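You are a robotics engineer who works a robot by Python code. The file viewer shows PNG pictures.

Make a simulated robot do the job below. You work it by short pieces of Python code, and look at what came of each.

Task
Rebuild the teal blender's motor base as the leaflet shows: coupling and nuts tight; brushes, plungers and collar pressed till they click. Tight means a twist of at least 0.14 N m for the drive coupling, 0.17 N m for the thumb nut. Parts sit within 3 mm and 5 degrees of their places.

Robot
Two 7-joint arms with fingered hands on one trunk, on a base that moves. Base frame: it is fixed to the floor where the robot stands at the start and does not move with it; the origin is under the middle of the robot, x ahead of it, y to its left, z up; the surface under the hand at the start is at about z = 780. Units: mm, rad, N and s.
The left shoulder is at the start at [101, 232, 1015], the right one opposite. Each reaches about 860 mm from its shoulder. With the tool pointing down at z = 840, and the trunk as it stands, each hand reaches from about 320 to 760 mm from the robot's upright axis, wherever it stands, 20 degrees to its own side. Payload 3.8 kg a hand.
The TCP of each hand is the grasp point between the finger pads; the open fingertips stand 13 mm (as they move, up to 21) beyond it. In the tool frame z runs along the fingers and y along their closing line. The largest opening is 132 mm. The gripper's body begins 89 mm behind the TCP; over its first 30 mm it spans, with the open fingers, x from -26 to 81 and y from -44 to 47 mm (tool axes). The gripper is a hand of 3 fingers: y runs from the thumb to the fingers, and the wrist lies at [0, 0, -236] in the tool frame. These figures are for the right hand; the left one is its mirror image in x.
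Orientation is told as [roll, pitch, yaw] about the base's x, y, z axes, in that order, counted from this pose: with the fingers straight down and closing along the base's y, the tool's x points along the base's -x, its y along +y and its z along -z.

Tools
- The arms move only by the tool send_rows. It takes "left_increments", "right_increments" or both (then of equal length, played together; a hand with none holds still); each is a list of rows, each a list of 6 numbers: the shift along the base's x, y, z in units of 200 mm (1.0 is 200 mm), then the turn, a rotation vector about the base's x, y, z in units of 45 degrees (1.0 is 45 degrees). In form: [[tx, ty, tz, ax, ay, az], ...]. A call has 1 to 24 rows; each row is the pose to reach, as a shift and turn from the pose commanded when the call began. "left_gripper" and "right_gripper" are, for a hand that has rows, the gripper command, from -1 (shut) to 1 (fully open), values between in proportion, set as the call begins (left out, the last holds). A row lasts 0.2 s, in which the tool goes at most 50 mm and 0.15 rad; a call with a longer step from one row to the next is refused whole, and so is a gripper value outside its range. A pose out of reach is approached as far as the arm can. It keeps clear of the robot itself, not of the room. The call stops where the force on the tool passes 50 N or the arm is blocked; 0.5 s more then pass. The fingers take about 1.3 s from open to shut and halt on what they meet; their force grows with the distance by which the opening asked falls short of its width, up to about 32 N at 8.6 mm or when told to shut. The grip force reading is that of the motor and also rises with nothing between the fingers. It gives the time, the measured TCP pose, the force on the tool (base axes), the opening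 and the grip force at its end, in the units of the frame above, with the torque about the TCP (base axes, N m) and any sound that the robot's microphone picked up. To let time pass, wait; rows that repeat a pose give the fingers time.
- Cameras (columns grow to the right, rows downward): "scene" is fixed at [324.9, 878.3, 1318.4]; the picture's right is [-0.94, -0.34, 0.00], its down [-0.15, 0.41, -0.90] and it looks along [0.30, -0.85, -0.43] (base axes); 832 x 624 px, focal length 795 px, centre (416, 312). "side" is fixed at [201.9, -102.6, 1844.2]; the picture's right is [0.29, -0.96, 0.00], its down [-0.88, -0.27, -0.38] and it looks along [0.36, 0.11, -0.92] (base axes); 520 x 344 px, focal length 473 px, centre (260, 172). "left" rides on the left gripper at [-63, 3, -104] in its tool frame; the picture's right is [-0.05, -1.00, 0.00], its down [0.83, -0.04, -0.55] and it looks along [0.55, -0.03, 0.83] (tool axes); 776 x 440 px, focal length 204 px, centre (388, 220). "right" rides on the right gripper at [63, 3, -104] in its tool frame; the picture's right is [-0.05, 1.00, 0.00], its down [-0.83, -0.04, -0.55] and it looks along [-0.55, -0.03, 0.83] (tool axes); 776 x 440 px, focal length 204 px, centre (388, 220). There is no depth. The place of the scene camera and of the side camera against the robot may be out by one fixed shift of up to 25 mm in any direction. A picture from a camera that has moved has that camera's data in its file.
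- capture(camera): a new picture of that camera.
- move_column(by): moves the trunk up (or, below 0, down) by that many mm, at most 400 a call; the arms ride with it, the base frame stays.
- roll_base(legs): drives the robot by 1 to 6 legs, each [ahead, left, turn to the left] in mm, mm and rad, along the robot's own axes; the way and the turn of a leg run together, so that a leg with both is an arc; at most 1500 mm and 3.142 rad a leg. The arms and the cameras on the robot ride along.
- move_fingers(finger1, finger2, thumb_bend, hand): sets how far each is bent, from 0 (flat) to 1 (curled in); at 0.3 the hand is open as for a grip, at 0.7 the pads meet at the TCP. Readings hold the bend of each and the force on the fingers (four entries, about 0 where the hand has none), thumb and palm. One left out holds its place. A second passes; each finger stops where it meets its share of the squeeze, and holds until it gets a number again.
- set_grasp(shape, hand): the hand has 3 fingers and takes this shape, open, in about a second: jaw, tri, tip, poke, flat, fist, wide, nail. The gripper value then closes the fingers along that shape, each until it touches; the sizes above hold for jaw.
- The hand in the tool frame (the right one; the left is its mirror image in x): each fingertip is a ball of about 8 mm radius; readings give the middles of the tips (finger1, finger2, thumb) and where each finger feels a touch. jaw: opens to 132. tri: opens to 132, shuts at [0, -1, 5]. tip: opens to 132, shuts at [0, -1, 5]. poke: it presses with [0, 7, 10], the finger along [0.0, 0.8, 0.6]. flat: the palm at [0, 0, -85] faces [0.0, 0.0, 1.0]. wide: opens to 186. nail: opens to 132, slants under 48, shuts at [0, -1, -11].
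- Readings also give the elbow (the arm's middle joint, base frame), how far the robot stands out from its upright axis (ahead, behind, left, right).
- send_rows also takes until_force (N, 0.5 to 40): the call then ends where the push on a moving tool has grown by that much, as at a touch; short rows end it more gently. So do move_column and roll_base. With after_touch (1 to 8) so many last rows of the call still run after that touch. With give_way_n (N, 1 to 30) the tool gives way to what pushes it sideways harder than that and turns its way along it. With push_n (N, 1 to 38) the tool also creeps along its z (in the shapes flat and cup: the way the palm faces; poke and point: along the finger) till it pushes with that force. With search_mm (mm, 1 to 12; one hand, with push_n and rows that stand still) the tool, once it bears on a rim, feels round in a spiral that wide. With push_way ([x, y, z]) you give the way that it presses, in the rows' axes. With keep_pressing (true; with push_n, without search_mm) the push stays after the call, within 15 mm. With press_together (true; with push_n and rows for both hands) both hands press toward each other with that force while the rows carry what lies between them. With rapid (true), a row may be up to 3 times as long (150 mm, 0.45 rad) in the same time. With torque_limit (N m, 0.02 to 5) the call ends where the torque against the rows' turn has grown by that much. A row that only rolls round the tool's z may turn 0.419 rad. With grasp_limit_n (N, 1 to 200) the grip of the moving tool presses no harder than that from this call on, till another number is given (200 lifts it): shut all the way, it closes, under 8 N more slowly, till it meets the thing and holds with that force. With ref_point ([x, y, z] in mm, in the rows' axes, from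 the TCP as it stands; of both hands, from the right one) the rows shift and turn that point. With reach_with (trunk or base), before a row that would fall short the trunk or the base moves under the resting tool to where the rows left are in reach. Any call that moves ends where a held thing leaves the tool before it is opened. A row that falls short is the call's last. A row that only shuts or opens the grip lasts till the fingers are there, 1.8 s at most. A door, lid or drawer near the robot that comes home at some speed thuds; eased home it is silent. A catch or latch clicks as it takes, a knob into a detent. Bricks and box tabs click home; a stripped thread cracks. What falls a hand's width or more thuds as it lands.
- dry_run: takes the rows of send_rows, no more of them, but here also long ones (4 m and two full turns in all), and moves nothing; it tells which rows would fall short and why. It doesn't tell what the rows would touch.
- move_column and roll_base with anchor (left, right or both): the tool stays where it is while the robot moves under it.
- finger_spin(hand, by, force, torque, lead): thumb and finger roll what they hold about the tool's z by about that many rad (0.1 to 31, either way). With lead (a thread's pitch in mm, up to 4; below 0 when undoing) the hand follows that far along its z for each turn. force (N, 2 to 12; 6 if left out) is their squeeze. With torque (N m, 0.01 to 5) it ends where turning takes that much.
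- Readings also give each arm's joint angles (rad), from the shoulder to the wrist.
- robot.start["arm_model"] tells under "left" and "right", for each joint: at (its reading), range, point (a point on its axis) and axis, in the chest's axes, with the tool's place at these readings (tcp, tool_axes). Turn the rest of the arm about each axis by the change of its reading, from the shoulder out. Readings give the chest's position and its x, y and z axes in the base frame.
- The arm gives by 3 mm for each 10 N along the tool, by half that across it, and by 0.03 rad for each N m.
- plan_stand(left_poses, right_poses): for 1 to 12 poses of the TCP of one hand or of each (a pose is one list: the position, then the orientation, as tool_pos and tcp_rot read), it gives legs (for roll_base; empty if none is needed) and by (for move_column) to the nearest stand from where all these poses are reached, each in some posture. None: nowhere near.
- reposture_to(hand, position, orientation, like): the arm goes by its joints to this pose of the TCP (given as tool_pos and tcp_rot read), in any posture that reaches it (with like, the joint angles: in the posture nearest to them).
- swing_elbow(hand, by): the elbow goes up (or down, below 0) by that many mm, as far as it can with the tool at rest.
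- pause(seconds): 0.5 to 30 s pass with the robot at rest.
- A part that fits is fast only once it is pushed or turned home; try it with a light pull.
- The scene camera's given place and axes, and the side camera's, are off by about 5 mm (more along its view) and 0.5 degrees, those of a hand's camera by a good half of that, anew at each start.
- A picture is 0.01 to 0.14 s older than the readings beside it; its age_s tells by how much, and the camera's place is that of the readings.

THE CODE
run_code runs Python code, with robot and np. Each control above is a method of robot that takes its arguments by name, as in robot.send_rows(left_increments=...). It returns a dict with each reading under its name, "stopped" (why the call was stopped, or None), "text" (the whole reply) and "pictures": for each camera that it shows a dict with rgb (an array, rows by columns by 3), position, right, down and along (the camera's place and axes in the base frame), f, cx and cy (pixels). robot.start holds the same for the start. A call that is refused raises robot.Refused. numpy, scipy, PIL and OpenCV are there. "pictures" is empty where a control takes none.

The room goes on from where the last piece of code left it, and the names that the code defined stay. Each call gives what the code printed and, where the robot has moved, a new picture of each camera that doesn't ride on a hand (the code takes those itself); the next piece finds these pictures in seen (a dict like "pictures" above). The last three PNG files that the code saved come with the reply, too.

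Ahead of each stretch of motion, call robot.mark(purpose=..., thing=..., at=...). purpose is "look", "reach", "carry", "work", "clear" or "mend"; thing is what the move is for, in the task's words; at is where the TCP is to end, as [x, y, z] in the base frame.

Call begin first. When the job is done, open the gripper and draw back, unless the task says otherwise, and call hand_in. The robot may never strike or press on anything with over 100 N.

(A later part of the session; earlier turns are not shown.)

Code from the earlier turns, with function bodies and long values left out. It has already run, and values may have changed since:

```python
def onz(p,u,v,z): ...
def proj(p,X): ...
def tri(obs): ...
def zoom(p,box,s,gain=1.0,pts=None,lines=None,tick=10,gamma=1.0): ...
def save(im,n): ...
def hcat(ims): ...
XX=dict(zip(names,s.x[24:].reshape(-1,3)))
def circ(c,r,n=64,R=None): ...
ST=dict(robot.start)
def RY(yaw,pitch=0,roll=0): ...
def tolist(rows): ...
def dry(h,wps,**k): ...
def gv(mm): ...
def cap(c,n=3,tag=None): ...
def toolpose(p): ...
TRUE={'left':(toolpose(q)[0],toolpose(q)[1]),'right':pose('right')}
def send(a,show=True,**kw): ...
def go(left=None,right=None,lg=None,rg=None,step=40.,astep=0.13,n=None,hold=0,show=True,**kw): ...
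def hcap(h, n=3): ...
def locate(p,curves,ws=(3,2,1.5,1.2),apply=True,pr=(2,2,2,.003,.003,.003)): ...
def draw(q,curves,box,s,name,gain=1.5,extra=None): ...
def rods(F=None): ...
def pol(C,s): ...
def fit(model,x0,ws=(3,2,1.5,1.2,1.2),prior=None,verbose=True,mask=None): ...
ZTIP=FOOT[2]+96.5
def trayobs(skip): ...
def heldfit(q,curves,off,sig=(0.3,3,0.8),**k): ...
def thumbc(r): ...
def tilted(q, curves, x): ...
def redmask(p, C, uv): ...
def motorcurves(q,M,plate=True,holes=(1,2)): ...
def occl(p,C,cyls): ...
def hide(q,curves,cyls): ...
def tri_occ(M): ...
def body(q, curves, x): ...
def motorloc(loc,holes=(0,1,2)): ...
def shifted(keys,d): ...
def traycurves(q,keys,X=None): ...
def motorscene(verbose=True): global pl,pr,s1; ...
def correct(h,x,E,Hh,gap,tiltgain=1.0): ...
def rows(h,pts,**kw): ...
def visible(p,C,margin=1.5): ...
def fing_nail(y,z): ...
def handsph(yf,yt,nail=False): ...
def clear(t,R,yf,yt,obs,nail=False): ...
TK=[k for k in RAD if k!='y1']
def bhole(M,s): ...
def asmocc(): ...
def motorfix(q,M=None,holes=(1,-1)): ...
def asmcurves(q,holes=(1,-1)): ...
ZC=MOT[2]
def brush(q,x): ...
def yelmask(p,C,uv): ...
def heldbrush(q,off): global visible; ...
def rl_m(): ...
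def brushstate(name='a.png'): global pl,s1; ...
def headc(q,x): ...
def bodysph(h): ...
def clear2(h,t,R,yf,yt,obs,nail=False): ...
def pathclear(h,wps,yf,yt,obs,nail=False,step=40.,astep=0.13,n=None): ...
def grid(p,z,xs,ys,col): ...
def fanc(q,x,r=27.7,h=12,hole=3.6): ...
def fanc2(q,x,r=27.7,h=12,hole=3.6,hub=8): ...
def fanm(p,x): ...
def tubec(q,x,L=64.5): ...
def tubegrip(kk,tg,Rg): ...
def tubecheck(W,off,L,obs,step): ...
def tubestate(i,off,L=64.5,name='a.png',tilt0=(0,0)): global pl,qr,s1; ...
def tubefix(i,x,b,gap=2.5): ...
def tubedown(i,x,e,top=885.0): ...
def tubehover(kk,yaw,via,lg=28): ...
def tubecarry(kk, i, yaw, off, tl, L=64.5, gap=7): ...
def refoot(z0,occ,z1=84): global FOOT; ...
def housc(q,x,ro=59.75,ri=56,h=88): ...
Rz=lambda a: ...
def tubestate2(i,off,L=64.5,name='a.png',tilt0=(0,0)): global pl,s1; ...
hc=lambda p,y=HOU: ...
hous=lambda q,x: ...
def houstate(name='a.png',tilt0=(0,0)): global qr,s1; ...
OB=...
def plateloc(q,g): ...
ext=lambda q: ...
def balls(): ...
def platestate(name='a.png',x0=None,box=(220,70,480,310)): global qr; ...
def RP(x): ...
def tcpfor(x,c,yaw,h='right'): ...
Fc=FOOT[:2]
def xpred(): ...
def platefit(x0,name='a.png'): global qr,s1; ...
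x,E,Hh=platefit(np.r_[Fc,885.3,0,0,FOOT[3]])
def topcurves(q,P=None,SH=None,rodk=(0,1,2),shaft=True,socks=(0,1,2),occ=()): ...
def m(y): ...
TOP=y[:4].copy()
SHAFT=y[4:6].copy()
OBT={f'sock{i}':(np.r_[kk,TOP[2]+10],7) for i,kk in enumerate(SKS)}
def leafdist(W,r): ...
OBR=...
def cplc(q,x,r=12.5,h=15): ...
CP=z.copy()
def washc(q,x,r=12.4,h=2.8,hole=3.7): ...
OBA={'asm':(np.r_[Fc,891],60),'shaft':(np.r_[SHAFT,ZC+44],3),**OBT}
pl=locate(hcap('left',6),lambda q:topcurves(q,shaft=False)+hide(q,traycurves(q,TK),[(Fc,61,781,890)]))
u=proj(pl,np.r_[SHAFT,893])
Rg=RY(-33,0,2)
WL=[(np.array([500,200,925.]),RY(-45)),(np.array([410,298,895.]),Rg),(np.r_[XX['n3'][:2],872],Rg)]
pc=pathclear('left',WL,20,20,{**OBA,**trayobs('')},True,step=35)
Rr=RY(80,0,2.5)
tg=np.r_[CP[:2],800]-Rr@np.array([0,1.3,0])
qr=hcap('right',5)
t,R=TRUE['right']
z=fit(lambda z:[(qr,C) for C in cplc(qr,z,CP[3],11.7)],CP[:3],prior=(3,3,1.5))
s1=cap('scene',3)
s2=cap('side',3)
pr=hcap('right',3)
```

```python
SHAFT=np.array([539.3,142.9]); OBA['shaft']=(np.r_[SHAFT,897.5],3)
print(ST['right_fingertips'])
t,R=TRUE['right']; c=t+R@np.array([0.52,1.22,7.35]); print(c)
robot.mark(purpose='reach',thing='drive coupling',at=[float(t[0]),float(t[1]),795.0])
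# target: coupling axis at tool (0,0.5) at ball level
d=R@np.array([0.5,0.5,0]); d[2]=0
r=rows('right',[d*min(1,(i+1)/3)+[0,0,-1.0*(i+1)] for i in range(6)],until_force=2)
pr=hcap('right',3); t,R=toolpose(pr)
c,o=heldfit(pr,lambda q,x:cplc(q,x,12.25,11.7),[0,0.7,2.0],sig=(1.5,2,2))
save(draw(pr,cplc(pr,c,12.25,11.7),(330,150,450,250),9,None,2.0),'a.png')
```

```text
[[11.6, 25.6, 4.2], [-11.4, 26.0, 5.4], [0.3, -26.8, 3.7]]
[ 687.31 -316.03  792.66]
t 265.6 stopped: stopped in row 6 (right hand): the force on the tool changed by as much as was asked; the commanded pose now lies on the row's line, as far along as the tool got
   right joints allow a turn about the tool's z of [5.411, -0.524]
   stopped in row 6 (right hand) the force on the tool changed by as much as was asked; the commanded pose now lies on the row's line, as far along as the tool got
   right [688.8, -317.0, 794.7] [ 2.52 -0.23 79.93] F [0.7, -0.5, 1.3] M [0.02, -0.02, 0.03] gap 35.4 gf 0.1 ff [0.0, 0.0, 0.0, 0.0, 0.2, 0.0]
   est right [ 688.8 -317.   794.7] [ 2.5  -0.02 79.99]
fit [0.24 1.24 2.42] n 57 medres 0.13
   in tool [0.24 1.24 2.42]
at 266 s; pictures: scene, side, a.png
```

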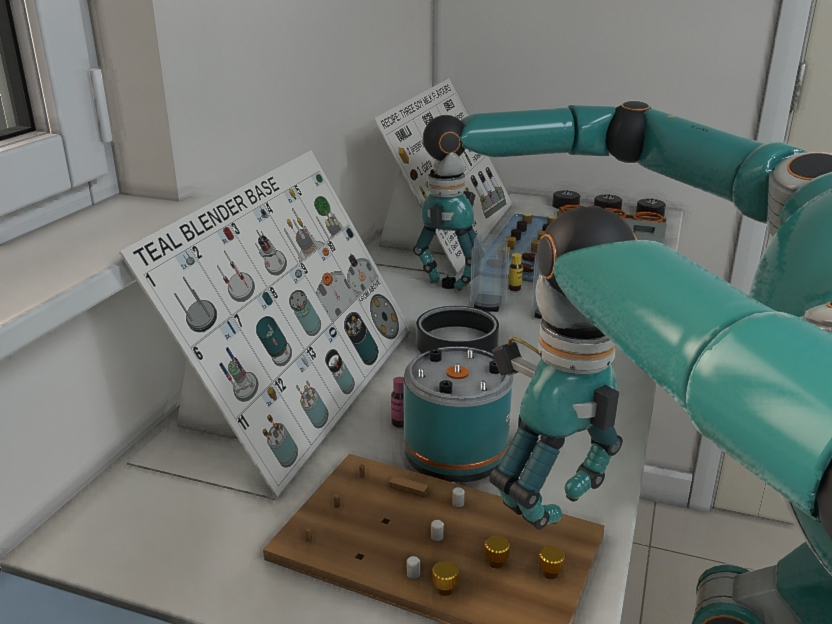

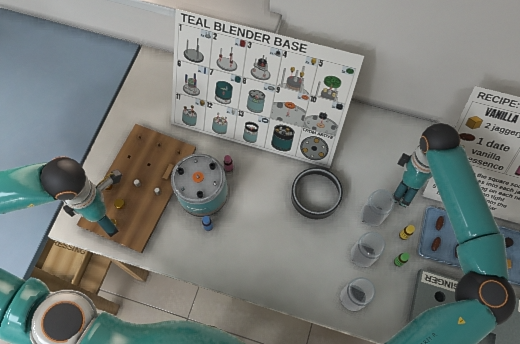

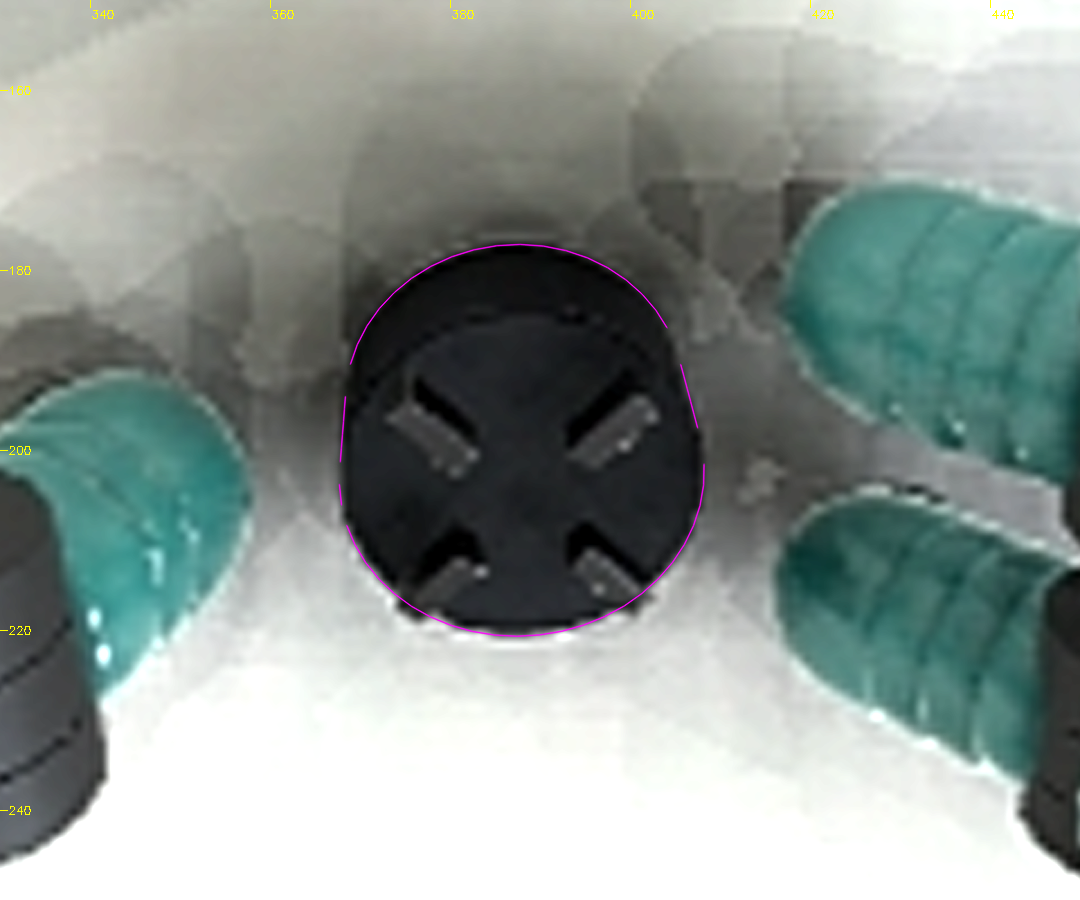

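```python
r=send({'right_increments':[[0]*6]*3,'right_gripper':gv(8.0)},grasp_limit_n=12)
print(r['right_fingertips'],r.get('right_touch'))
pr=hcap('right',3); t,R=toolpose(pr)
c,o=heldfit(pr,lambda q,x:cplc(q,x,12.25,11.7),[0,0.7,2.4],sig=(1.5,2,2))
save(draw(pr,cplc(pr,c,12.25,11.7),(330,150,450,250),9,None,2.0),'a.png')
```

```text
t 266.8 stopped: None
   left_mean force [0.07, 0.15, -0.01]
   right_mean force [-0.04, 0.21, 0.42]
   right_touch [[8.1, 12.8, 4.3], [-7.9, 11.6, 5.3], [2.8, -9.7, 4.0]]
   right joints allow a turn about the tool's z of [5.411, -0.524]
   right [688.9, -317.0, 794.5] [ 2.52 -0.23 79.93] F [-0.1, 0.3, 0.5] M [0.02, 0.03, 0.0] gap 18.1 gf 8.5 ff [3.7, 3.6, 0.1, 0.0, 6.7, 0.0]
   est right [ 688.8 -317.   794.7] [ 2.5  -0.02 79.99]
[[12.6, 17.2, 5.7], [-12.2, 15.8, 5.4], [-0.7, -15.0, 3.9]] [[8.1, 12.8, 4.3], [-7.9, 11.6, 5.3], [2.8, -9.7, 4.0]]
fit [0.89 2.78 1.28] n 29 medres 0.11
   in tool [0.89 2.78 1.28]
at 267 s; pictures: scene, side, a.png
```

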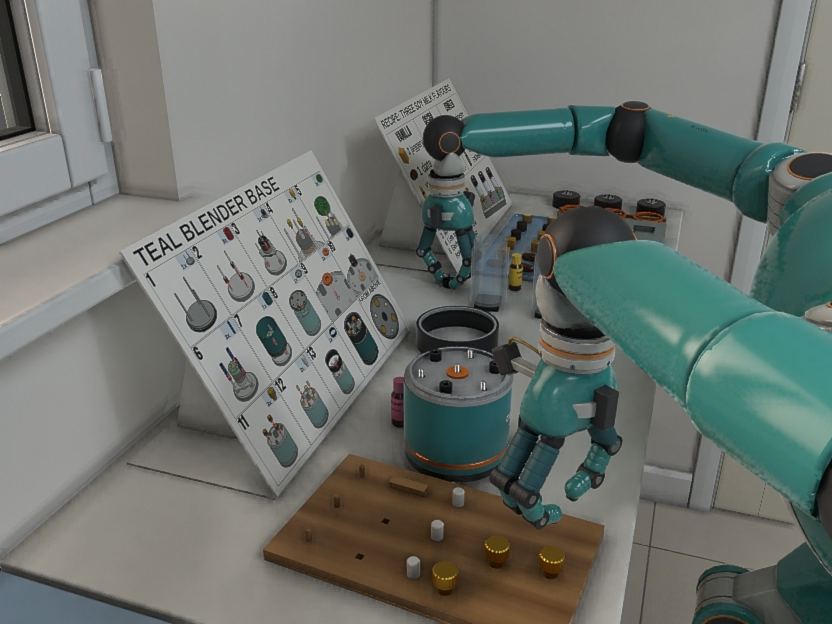

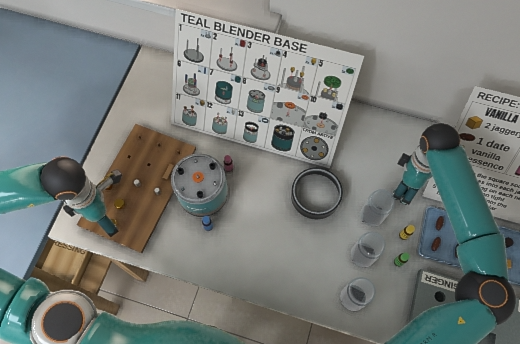

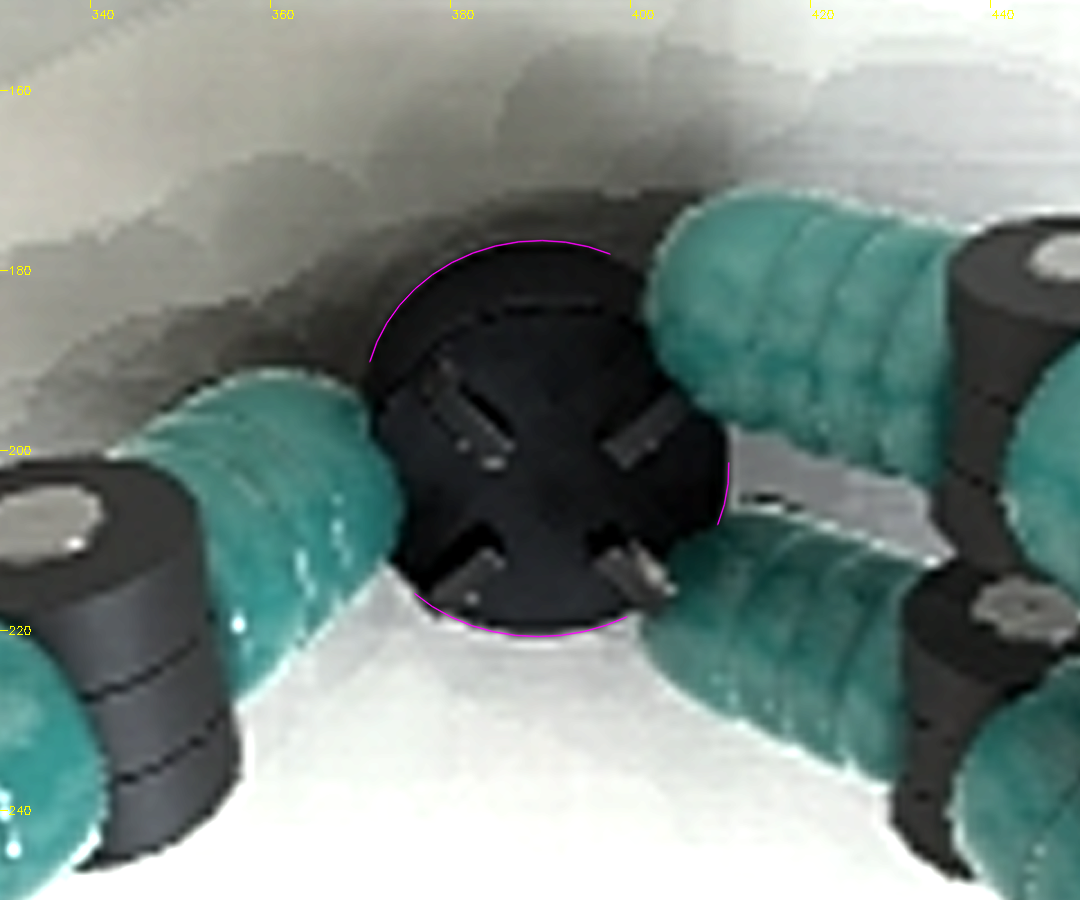

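```python
OFFC=np.array([0.9,2.8,1.5])
for yaw in range(50,125,5):
    R=RY(yaw,0,2.5); t=np.r_[SHAFT,889.6+11.7]-R@OFFC
    print(yaw,clear2('right',t,R,16.5,-15,OBT),clear2('right',t,R,20,-19,OBT))
R=RY(85,0,2.5); t=np.r_[SHAFT,897.5+11.7+12]-R@OFFC
t0=TRUE['right'][0]
W=[(t0+[0,0,40],None),(t0+[2,5,125],None),(np.r_[t0[:2]+[-15,70],940],None),(t+[10,-40,15],R),(t,R)]
print(pathclear('right',W,16.5,-15,OBR)); r=dry('right',W)
```

```text
50 {'sock0': 6.1, 'sock2': 7.6, 'rod1': 12.9, 'sock1': 13.1} {'sock0': 5.0, 'sock2': 7.6, 'rod1': 10.9, 'sock1': 13.0}
55 {'sock0': 7.0, 'sock2': 7.6, 'sock1': 11.9, 'rod1': 14.2} {'sock0': 6.2, 'sock2': 7.6, 'sock1': 11.5, 'rod1': 12.2}
60 {'sock2': 7.8, 'sock0': 8.0, 'sock1': 10.8, 'rod1': 15.1} {'sock0': 7.5, 'sock2': 7.8, 'sock1': 10.1, 'rod1': 13.3}
65 {'sock2': 8.3, 'sock0': 9.1, 'sock1': 9.8, 'rod1': 13.7} {'sock2': 8.3, 'sock1': 8.8, 'sock0': 9.0, 'rod1': 11.7}
70 {'sock1': 9.0, 'sock2': 9.0, 'sock0': 10.2, 'rod1': 12.4} {'sock1': 7.7, 'sock2': 9.0, 'rod1': 10.3, 'sock0': 10.6}
75 {'sock1': 8.3, 'sock2': 10.0, 'rod1': 11.3, 'sock0': 11.5} {'sock1': 6.7, 'rod1': 9.1, 'sock2': 10.0, 'sock0': 12.3}
80 {'sock1': 7.9, 'rod1': 10.5, 'sock2': 11.3, 'sock0': 13.0} {'sock1': 6.1, 'rod1': 8.3, 'sock2': 11.3, 'sock0': 14.1}
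85 {'sock1': 7.6, 'rod1': 9.9, 'sock2': 12.8, 'sock0': 14.5} {'sock1': 5.6, 'rod1': 7.8, 'sock2': 12.8, 'rod0': 15.6}
90 {'sock1': 7.7, 'rod1': 9.7, 'rod0': 14.1, 'sock2': 14.4} {'sock1': 5.5, 'rod1': 7.6, 'rod0': 14.1, 'sock2': 14.4}
95 {'sock1': 8.0, 'rod1': 9.7, 'rod0': 12.8, 'sock2': 16.1} {'sock1': 5.8, 'rod1': 7.8, 'rod0': 12.8, 'sock2': 16.2}
100 {'sock1': 8.5, 'rod1': 10.0, 'rod0': 11.7, 'sock2': 17.8} {'sock1': 6.4, 'rod1': 8.3, 'rod0': 11.7, 'sock2': 17.9}
105 {'sock1': 9.3, 'rod1': 10.5, 'rod0': 10.9, 'rod2': 17.3} {'sock1': 7.2, 'rod1': 9.1, 'rod0': 10.9, 'rod2': 17.6}
110 {'sock1': 10.4, 'rod0': 10.4, 'rod1': 11.2, 'rod2': 16.2} {'sock1': 8.3, 'rod1': 10.1, 'rod0': 10.4, 'rod2': 16.0}
115 {'rod0': 10.3, 'sock1': 11.6, 'rod1': 12.1, 'rod2': 15.1} {'sock1': 9.6, 'rod0': 10.3, 'rod1': 11.3, 'rod2': 14.6}
120 {'rod0': 10.5, 'sock1': 11.8, 'rod1': 13.1, 'rod2': 14.0} {'sock1': 9.9, 'rod0': 10.5, 'rod1': 12.6, 'rod2': 13.2}
(17, {'asm': (12.3, array([542., 144., 923.])), 'jar1': (21.6, array([ 689., -316.,  854.])), 'leaflet': (31.8, array([ 689., -317.,  799.])), 'yb': (44.7, array([ 689., -317.,  799.]))})
17 every row is in reach
right fingertips at the last pose, as now bent (base frame): [[524.0, 133.0, 919.0], [527.0, 157.0, 919.0], [558.0, 142.0, 919.0]]
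at 267 s; pictures: scene, side
```

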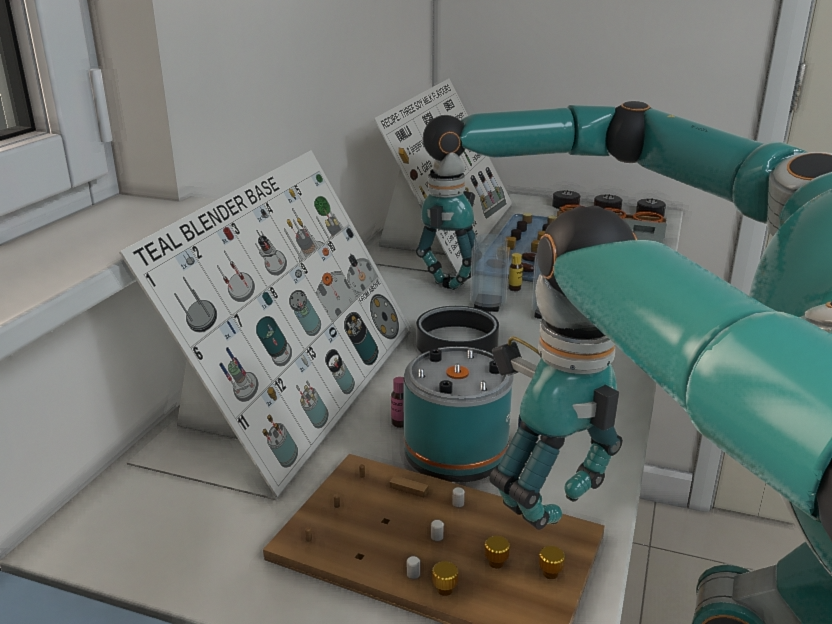

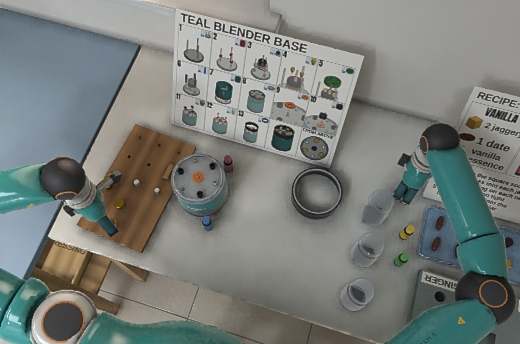

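```python
robot.mark(purpose='carry',thing='drive coupling',at=[float(x) for x in t])
r=rows('right',[[0,0,2],[0,0,7],[0,0,18]])
if not r['stopped'] and r['right_finger_gap']>15:
    W[0]=(t0+[0,0,50],None)
    r=go(right=W)
    pr=locate(hcap('right',4),lambda q:topcurves(q,shaft=False)); t,R=toolpose(pr)
    c,o=heldfit(pr,lambda q,x:cplc(q,x,12.25,11.7),OFFC,sig=(1.5,2,2)); print(c,SHAFT-c[:2],r['right_fingertips'])
    s1=cap('scene',5); u=proj(s1,c)
    save(hcat([draw(pr,cplc(pr,c,12.25,11.7)+topcurves(pr),(290,90,490,280),5,None,1.3),draw(s1,cplc(s1,c,12.25,11.7)+topcurves(s1),(u[0]-50,u[1]-35,u[0]+50,u[1]+60),10,None,1.5)]),'a.png')
```

```text
t 267.8 stopped: None
   right_touch [[7.5, 12.8, 5.2], [-8.1, 11.3, 5.6], [1.9, -10.4, 3.9]]
   right joints allow a turn about the tool's z of [5.411, -0.524]
   right [686.7, -316.7, 813.5] [ 2.52 -0.23 79.93] F [0.1, -0.4, 0.6] M [0.0, -0.01, -0.03] gap 18.1 gf 8.5 ff [3.7, 3.6, 0.1, 0.0, 6.7, 0.0]
   est right [ 688.74 -316.99  812.72] [ 2.5  -0.02 79.98]
t 271.7 stopped: None
   right_touch [[7.9, 12.2, 4.9], [-8.4, 11.3, 4.9], [1.1, -10.4, 3.8]]
   right joints allow a turn about the tool's z of [5.061, -1.222]
   right [540.4, 144.2, 923.6] [ 2.58 -0.23 84.8 ] F [0.0, -0.2, -0.2] M [0.0, 0.0, 0.01] gap 17.9 gf 8.4 ff [3.8, 2.9, 0.0, 0.2, 6.2, 0.0]
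   est right [541.5  143.81 922.99] [ 2.53 -0.09 84.92]
   locate shift [-0.58  1.15 -0.85] [-0.04  0.1  -0.07] -> tool [540.83 144.87 922.07] [ 2.63 -0.04 84.85]
fit [0.92 2.57 0.98] n 28 medres 0.12
   in tool [0.92 2.57 0.98]
[538.15 144.18 921.22] [ 1.15 -1.28] [[12.6, 17.2, 5.7], [-12.2, 15.8, 5.4], [-0.1, -16.7, 4.4]]
at 272 s; pictures: scene, side
```

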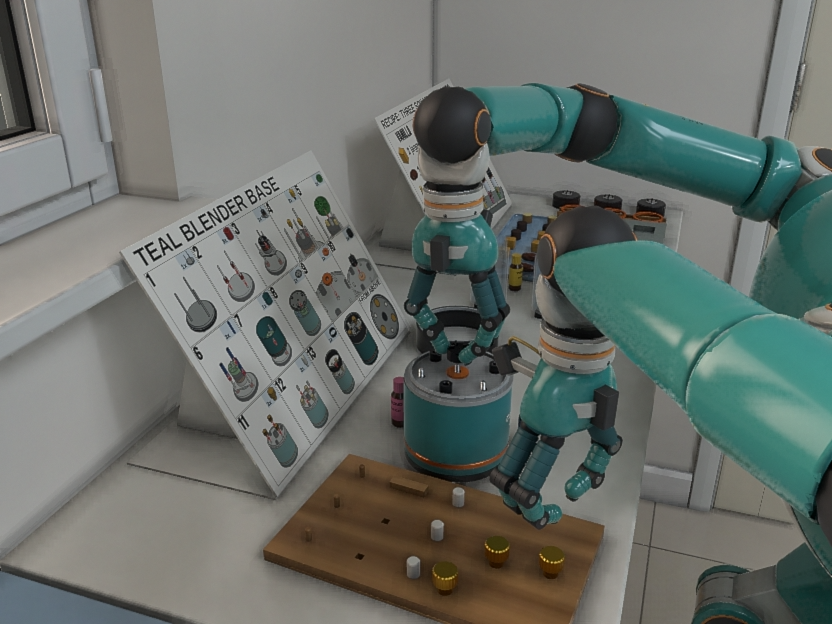

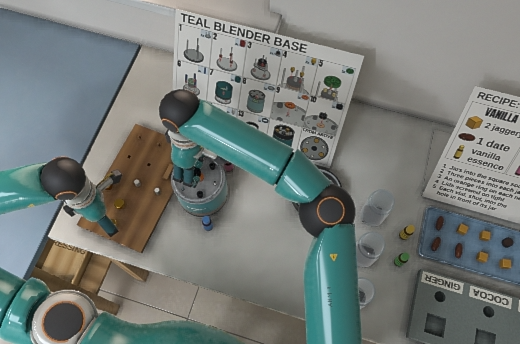

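```python
save(draw(pr,cplc(pr,c,12.25,11.7)+topcurves(pr),(290,90,490,280),6,None,1.3),'a.png')
save(hcat([zoom(s1,(u[0]-35,u[1]-25,u[0]+35,u[1]+45),13,2.5),draw(s1,cplc(s1,c,12.25,11.7)+topcurves(s1),(u[0]-35,u[1]-25,u[0]+35,u[1]+45),13,None,2.5)]),'b.png')
ql=hcap('left',4); save(zoom(ql,(0,0,776,440),2,1.2,tick=50),'c.png')
```

```text
at 272 s; pictures: a.png, b.png, c.png
```

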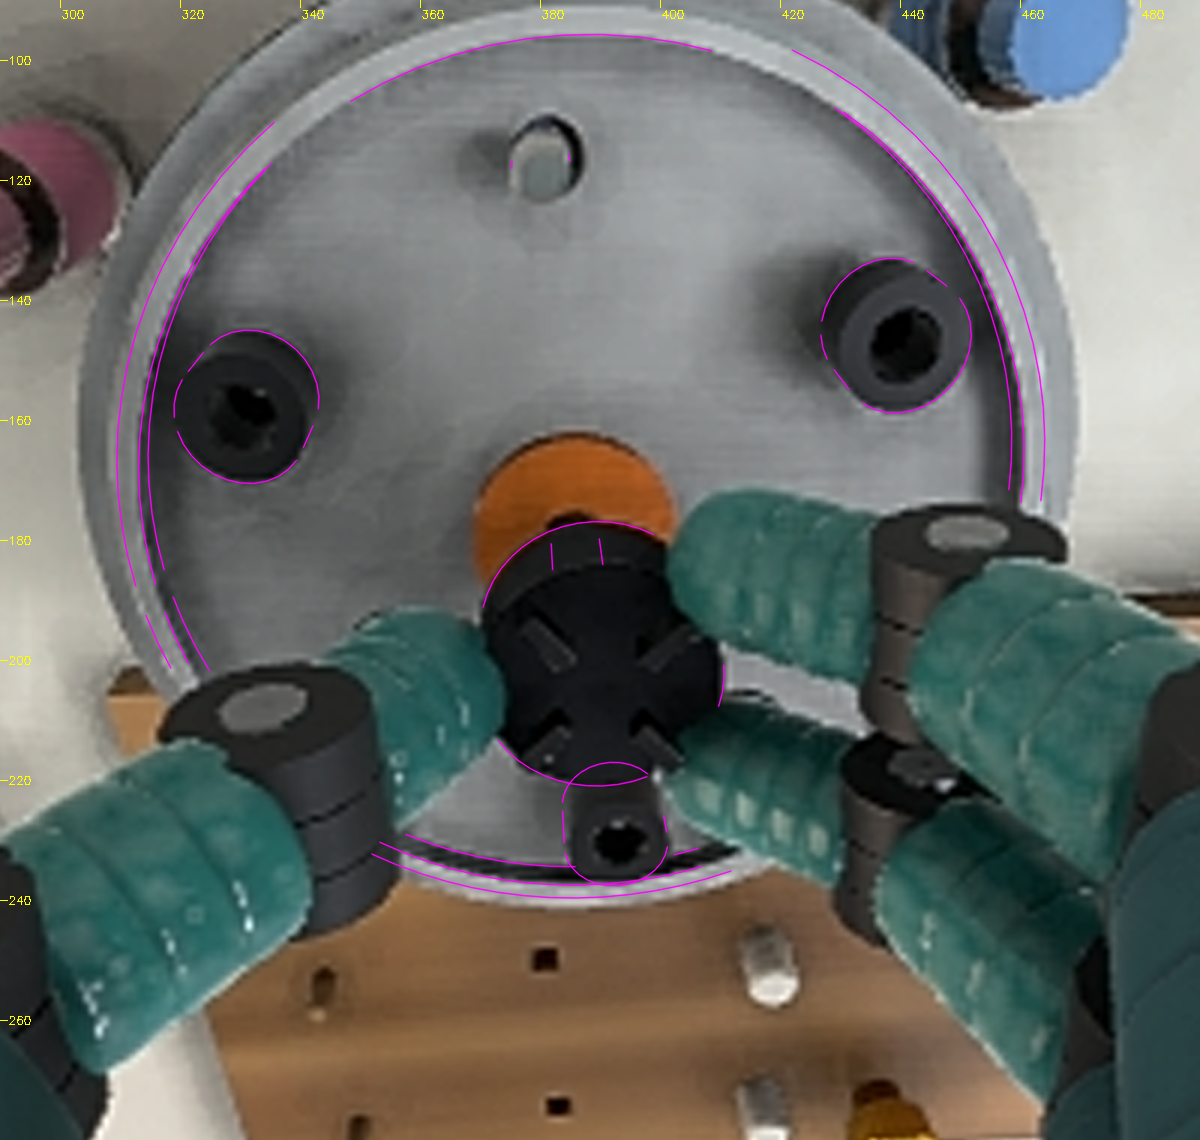

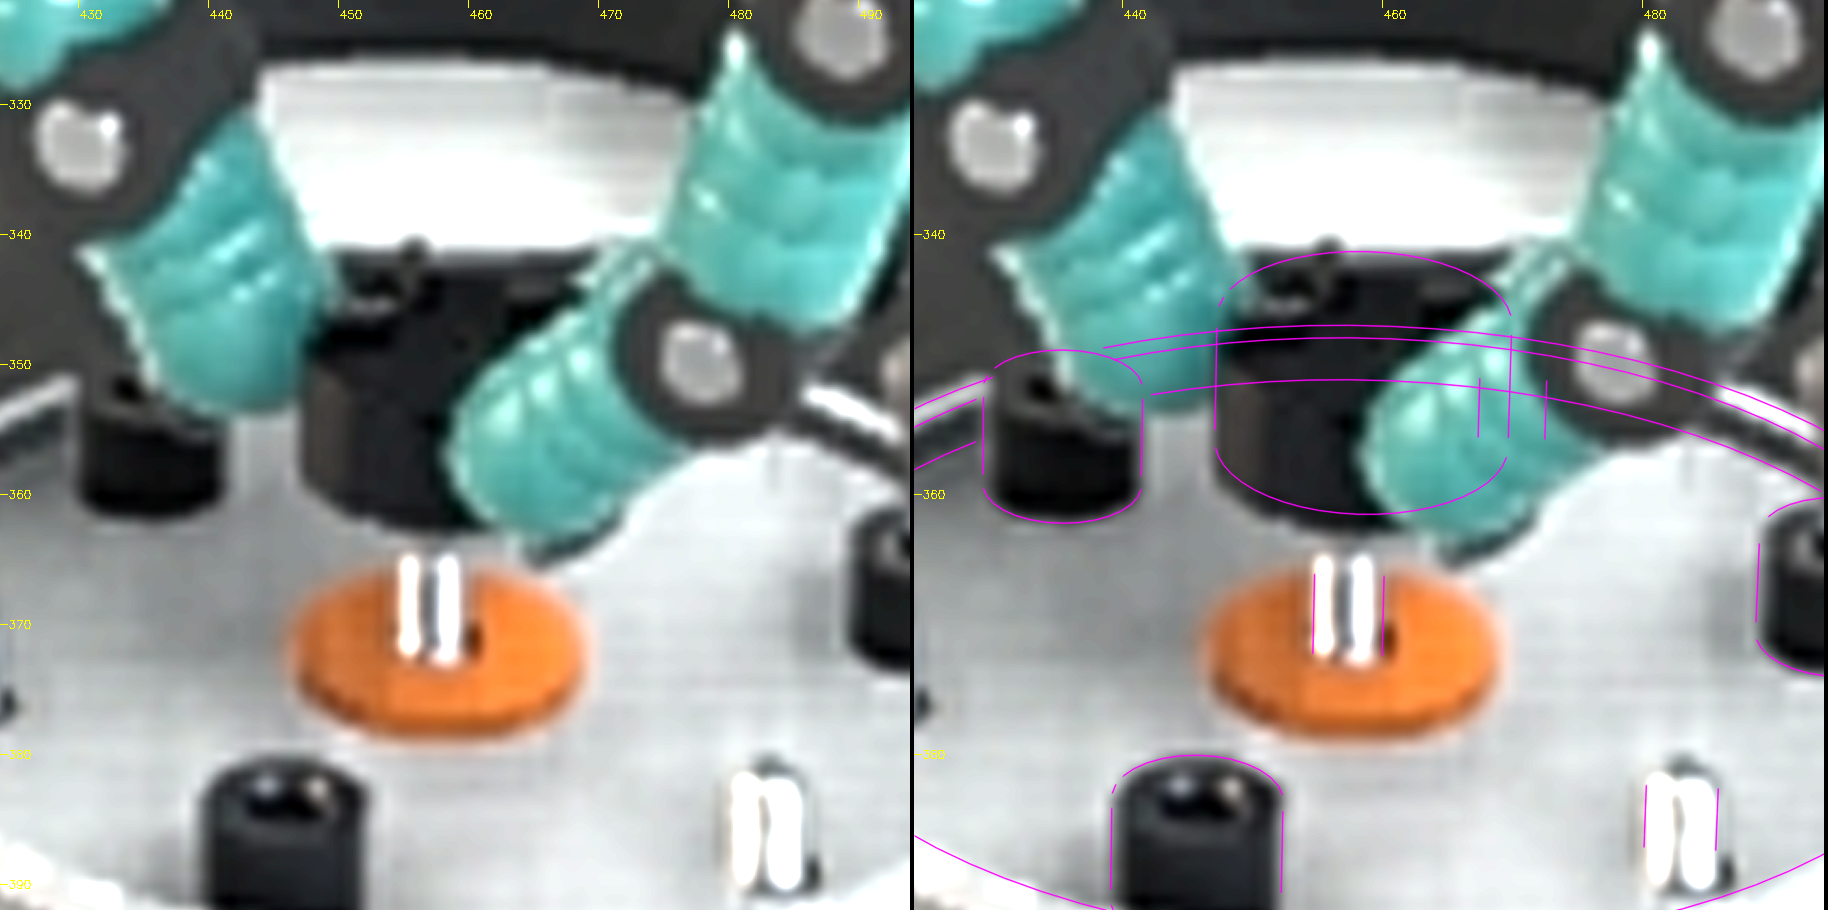

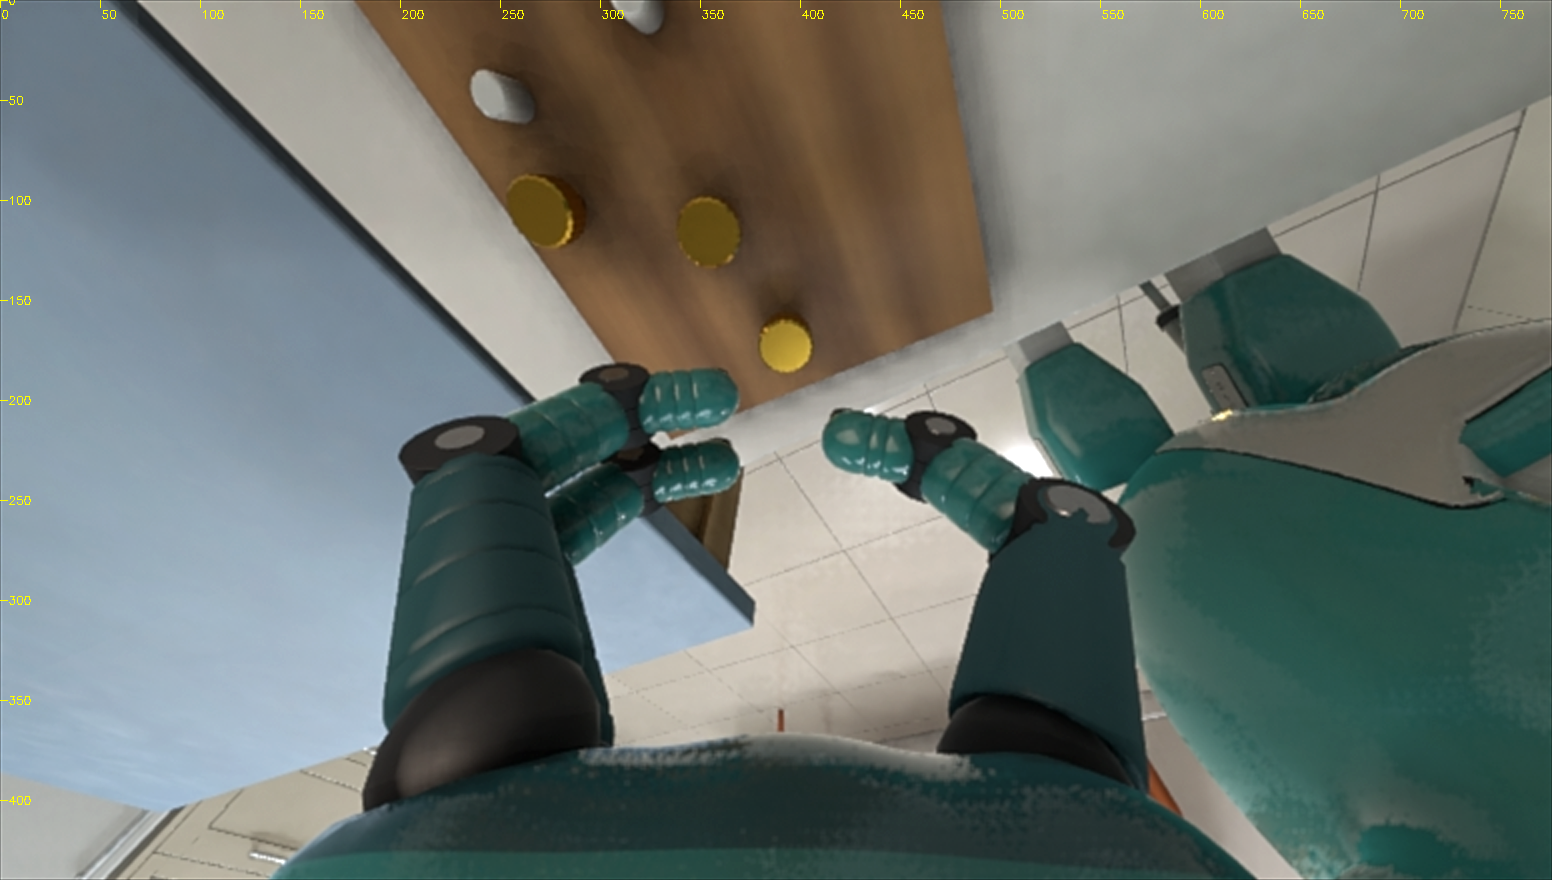

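```python
def cplscene(q,x):
    # only the part of the lower edge and wall that is not behind the fingers
    o=cplc(q,x,12.25,11.7)[1:]
    for C in o:
        uv=proj(q,np.asarray(C)); C.ok=getattr(C,'ok',np.ones(len(C),bool))&(uv[:,0]<proj(q,x)[0]+2)&(uv[:,1]>proj(q,x)[1]+6)
    return o
s1l=locate(s1,lambda q:topcurves(q,shaft=True,rodk=(0,1),socks=(0,1)),apply=False,pr=(1,1,1,.0005,.0005,.0005))
x=fit(lambda x:[(pr,C) for C in cplc(pr,x,12.25,11.7)]+[(s1,C) for C in cplscene(s1,x)],c+[0,0.8,-1.4],prior=(2,2,2))
t,R=TRUE['right']; print('tool',R.T@(x-t),'err',SHAFT-x[:2])
x5=fit(lambda x:[(pr,C) for C in tilted(pr,lambda q,z:cplc(q,z,12.25,11.7),x)]+[(s1,C) for C in cplscene(s1,x[:3]+np.array([-x[4],x[3],0])*11.7)],np.r_[x,0,0],prior=(2,2,2,.1,.1)); print(np.degrees(x5[3:]))
save(hcat([draw(pr,cplc(pr,x,12.25,11.7),(360,165,420,235),12,None,3.0),draw(s1,cplc(s1,x,12.25,11.7)+topcurves(s1),(u[0]-35,u[1]-25,u[0]+35,u[1]+45),12,None,2.5)]),'b.png')
```

```text
Traceback (most recent call last):
  File "code155", line 7, in <module>
    s1l=locate(s1,lambda q:topcurves(q,shaft=True,rodk=(0,1),socks=(0,1)),apply=False,pr=(1,1,1,.0005,.0005,.0005))
  File "code33", line 53, in locate
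    print('   locate shift',x[:3],np.degrees(x[3:]),'-> tool',toolpose(q)[0],np.degrees(rpy(toolpose(q)[1])))
                                                              ~~~~~~~~^^^
  File "code28", line 6, in toolpose
    m,Rm=MOUNT[p['cam']]; R=camR(p)@Rm.T; return p['position']-R@m,R
         ~~~~~^^^^^^^^^^
KeyError: 'scene'
at 272 s; pictures: none, as the robot has not moved
```

```python
x=fit(lambda x:[(pr,C) for C in cplc(pr,x,12.25,11.7)]+[(s1,C) for C in cplscene(s1,x)],c+[0,0.8,-1.4],prior=(2,2,2))
t,R=TRUE['right']; print('tool',R.T@(x-t),'err',SHAFT-x[:2])
x5=fit(lambda x:[(pr,C) for C in tilted(pr,lambda q,z:cplc(q,z,12.25,11.7),x)]+[(s1,C) for C in cplscene(s1,x[:3]+np.array([-x[4],x[3],0])*11.7)],np.r_[x,0,0],prior=(2,2,2,.1,.1)); print(np.degrees(x5[3:]))
save(hcat([draw(pr,cplc(pr,x,12.25,11.7),(360,165,420,235),12,None,3.0),draw(s1,cplc(s1,x,12.25,11.7)+topcurves(s1),(u[0]-35,u[1]-25,u[0]+35,u[1]+45),12,None,2.5)]),'b.png')
```

```text
Traceback (most recent call last):
  File "code156", line 1, in <module>
    x=fit(lambda x:[(pr,C) for C in cplc(pr,x,12.25,11.7)]+[(s1,C) for C in cplscene(s1,x)],c+[0,0.8,-1.4],prior=(2,2,2))
  File "code36", line 21, in fit
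    for p,C in model(x):
               ~~~~~^^^
  File "code156", line 1, in <lambda>
    x=fit(lambda x:[(pr,C) for C in cplc(pr,x,12.25,11.7)]+[(s1,C) for C in cplscene(s1,x)],c+[0,0.8,-1.4],prior=(2,2,2))
                                                                            ~~~~~~~~^^^^^^
  File "code155", line 5, in cplscene
    uv=proj(q,np.asarray(C)); C.ok=getattr(C,'ok',np.ones(len(C),bool))&(uv[:,0]<proj(q,x)[0]+2)&(uv[:,1]>proj(q,x)[1]+6)
                              ^^^^
AttributeError: 'numpy.ndarray' object has no attribute 'ok' and no __dict__ for setting new attributes
at 272 s; pictures: none, as the robot has not moved
```

```python
def cplscene(q,x):
    o=[]
    for C in cplc(q,x,12.25,11.7)[1:]:
        uv=proj(q,np.asarray(C)); D=pol(np.asarray(C),getattr(C,'pol',0)); D.ok=getattr(C,'ok',np.ones(len(C),bool))&(uv[:,0]<proj(q,x)[0]+2)&(uv[:,1]>proj(q,x)[1]+6); o.append(D)
    return o
x=fit(lambda x:[(pr,C) for C in cplc(pr,x,12.25,11.7)]+[(s1,C) for C in cplscene(s1,x)],c+[0,0.8,-1.4],prior=(2,2,2))
t,R=TRUE['right']; print('tool',R.T@(x-t),'err',SHAFT-x[:2])
x5=fit(lambda x:[(pr,C) for C in tilted(pr,lambda q,z:cplc(q,z,12.25,11.7),x)]+[(s1,C) for C in cplscene(s1,x[:3]+np.array([-x[4],x[3],0])*11.7)],np.r_[x,0,0],prior=(2,2,2,.1,.1)); print(np.degrees(x5[3:]))
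save(hcat([draw(pr,cplc(pr,x,12.25,11.7),(360,165,420,235),12,None,3.0),draw(s1,cplc(s1,x,12.25,11.7)+topcurves(s1),(u[0]-35,u[1]-25,u[0]+35,u[1]+45),12,None,2.5)]),'b.png')
```

```text
fit [538.22 144.86 919.72] n 42 medres 0.13
tool [0.25 2.49 2.47] err [ 1.08 -1.96]
fit [537.96 144.88 919.75  -0.    -0.03] n 42 medres 0.11
[-0.14 -1.82]
at 272 s; pictures: b.png
```

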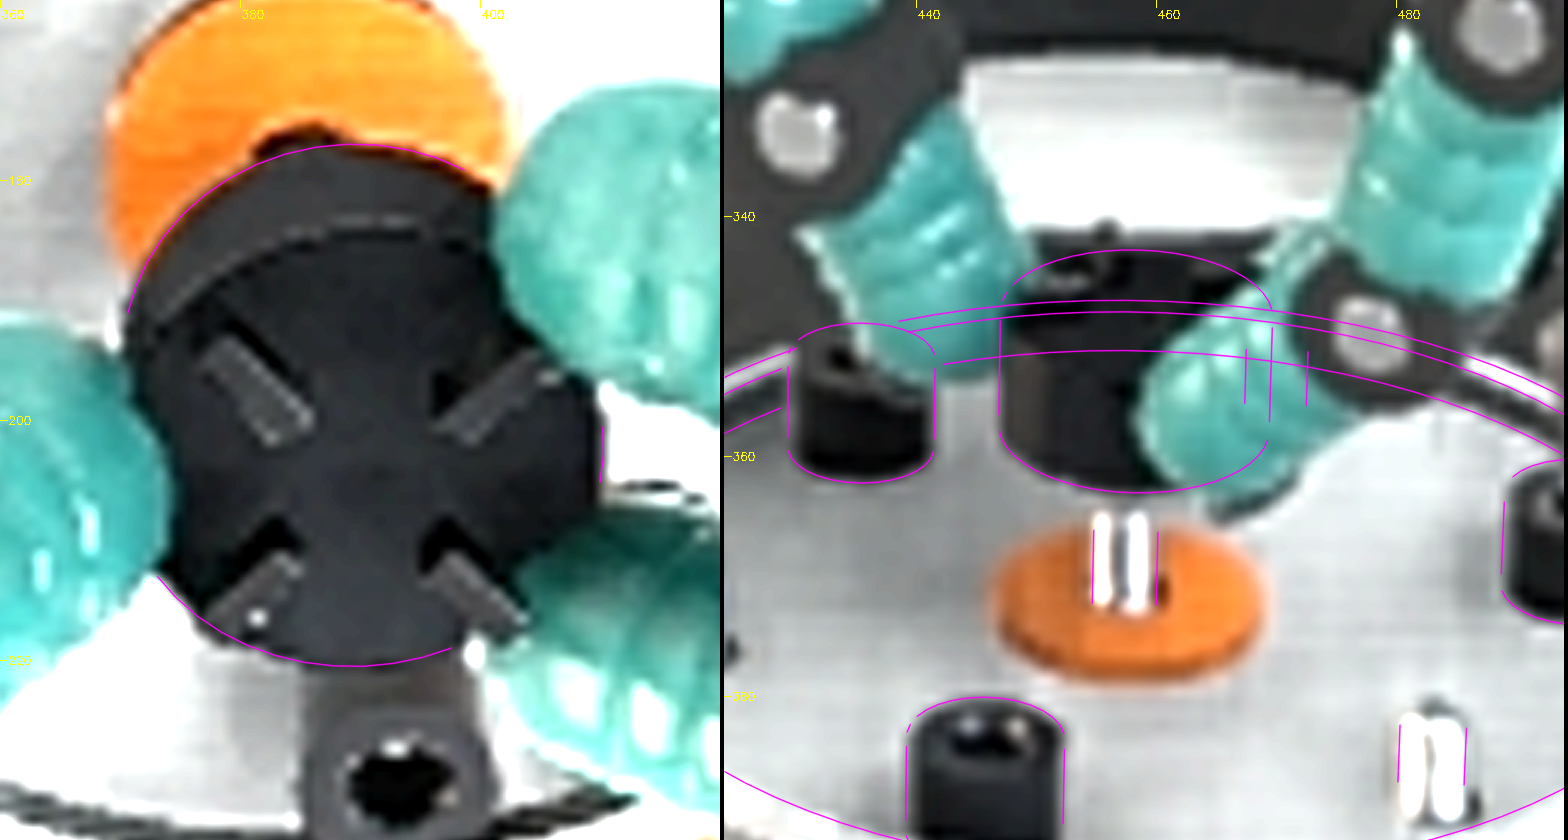

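```python
OFFC=R.T@(x-t)
r=rows('right',[[0.6,-1.2,-3],[1.0,-1.96,-6],[1.0,-1.96,-8],[1.0,-1.96,-8]])
def cplstate(name='b.png',fitscene=True):
    global pr,s1
    t,R=TRUE['right']; c=t+R@OFFC
    pr=locate(hcap('right',4),lambda q:topcurves(q,shaft=False,occ=[(c[:2],12.5,c[2]-11.7,c[2])])); t,R=toolpose(pr); c=t+R@OFFC; s1=cap('scene',5); u=proj(s1,c)
    x=fit(lambda x:[(pr,C) for C in cplc(pr,x,12.25,11.7)]+([(s1,C) for C in cplscene(s1,x)] if fitscene else []),c,prior=(1,1,1))
    print('coupling',x,'tool',R.T@(x-t),'err',SHAFT-x[:2],'bottom %.1f'%(x[2]-11.7))
    save(hcat([draw(pr,cplc(pr,x,12.25,11.7)+topcurves(pr),(330,130,450,250),7,None,2.2),draw(s1,cplc(s1,x,12.25,11.7)+topcurves(s1),(u[0]-35,u[1]-25,u[0]+35,u[1]+45),12,None,2.0)]),name)
    return x
x=cplstate()
```

```text
t 272.6 stopped: None
   right_touch [[8.5, 10.7, 5.1], [-8.7, 9.6, 5.2], [2.4, -11.4, 4.2]]
   right joints allow a turn about the tool's z of [5.061, -1.222]
   right [541.0, 141.5, 914.1] [ 2.58 -0.23 84.8 ] F [0.5, -0.4, 0.5] M [0.02, 0.01, 0.02] gap 17.6 gf 8.8 ff [3.9, 2.8, 0.0, 0.0, 6.2, 0.1]
   est right [541.82 142.89 914.07] [ 2.62 -0.04 84.84]
   locate shift [ 0.66 -0.5  -0.23] [-0.09 -0.16 -0.07] -> tool [542.87 142.22 913.76] [ 2.45  0.03 84.78]
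fit [540.39 142.19 911.46] n 44 medres 0.12
coupling [540.39 142.19 911.46] tool [0.26 2.36 2.4 ] err [-1.09  0.71] bottom 899.8
at 273 s; pictures: scene, side, b.png
```

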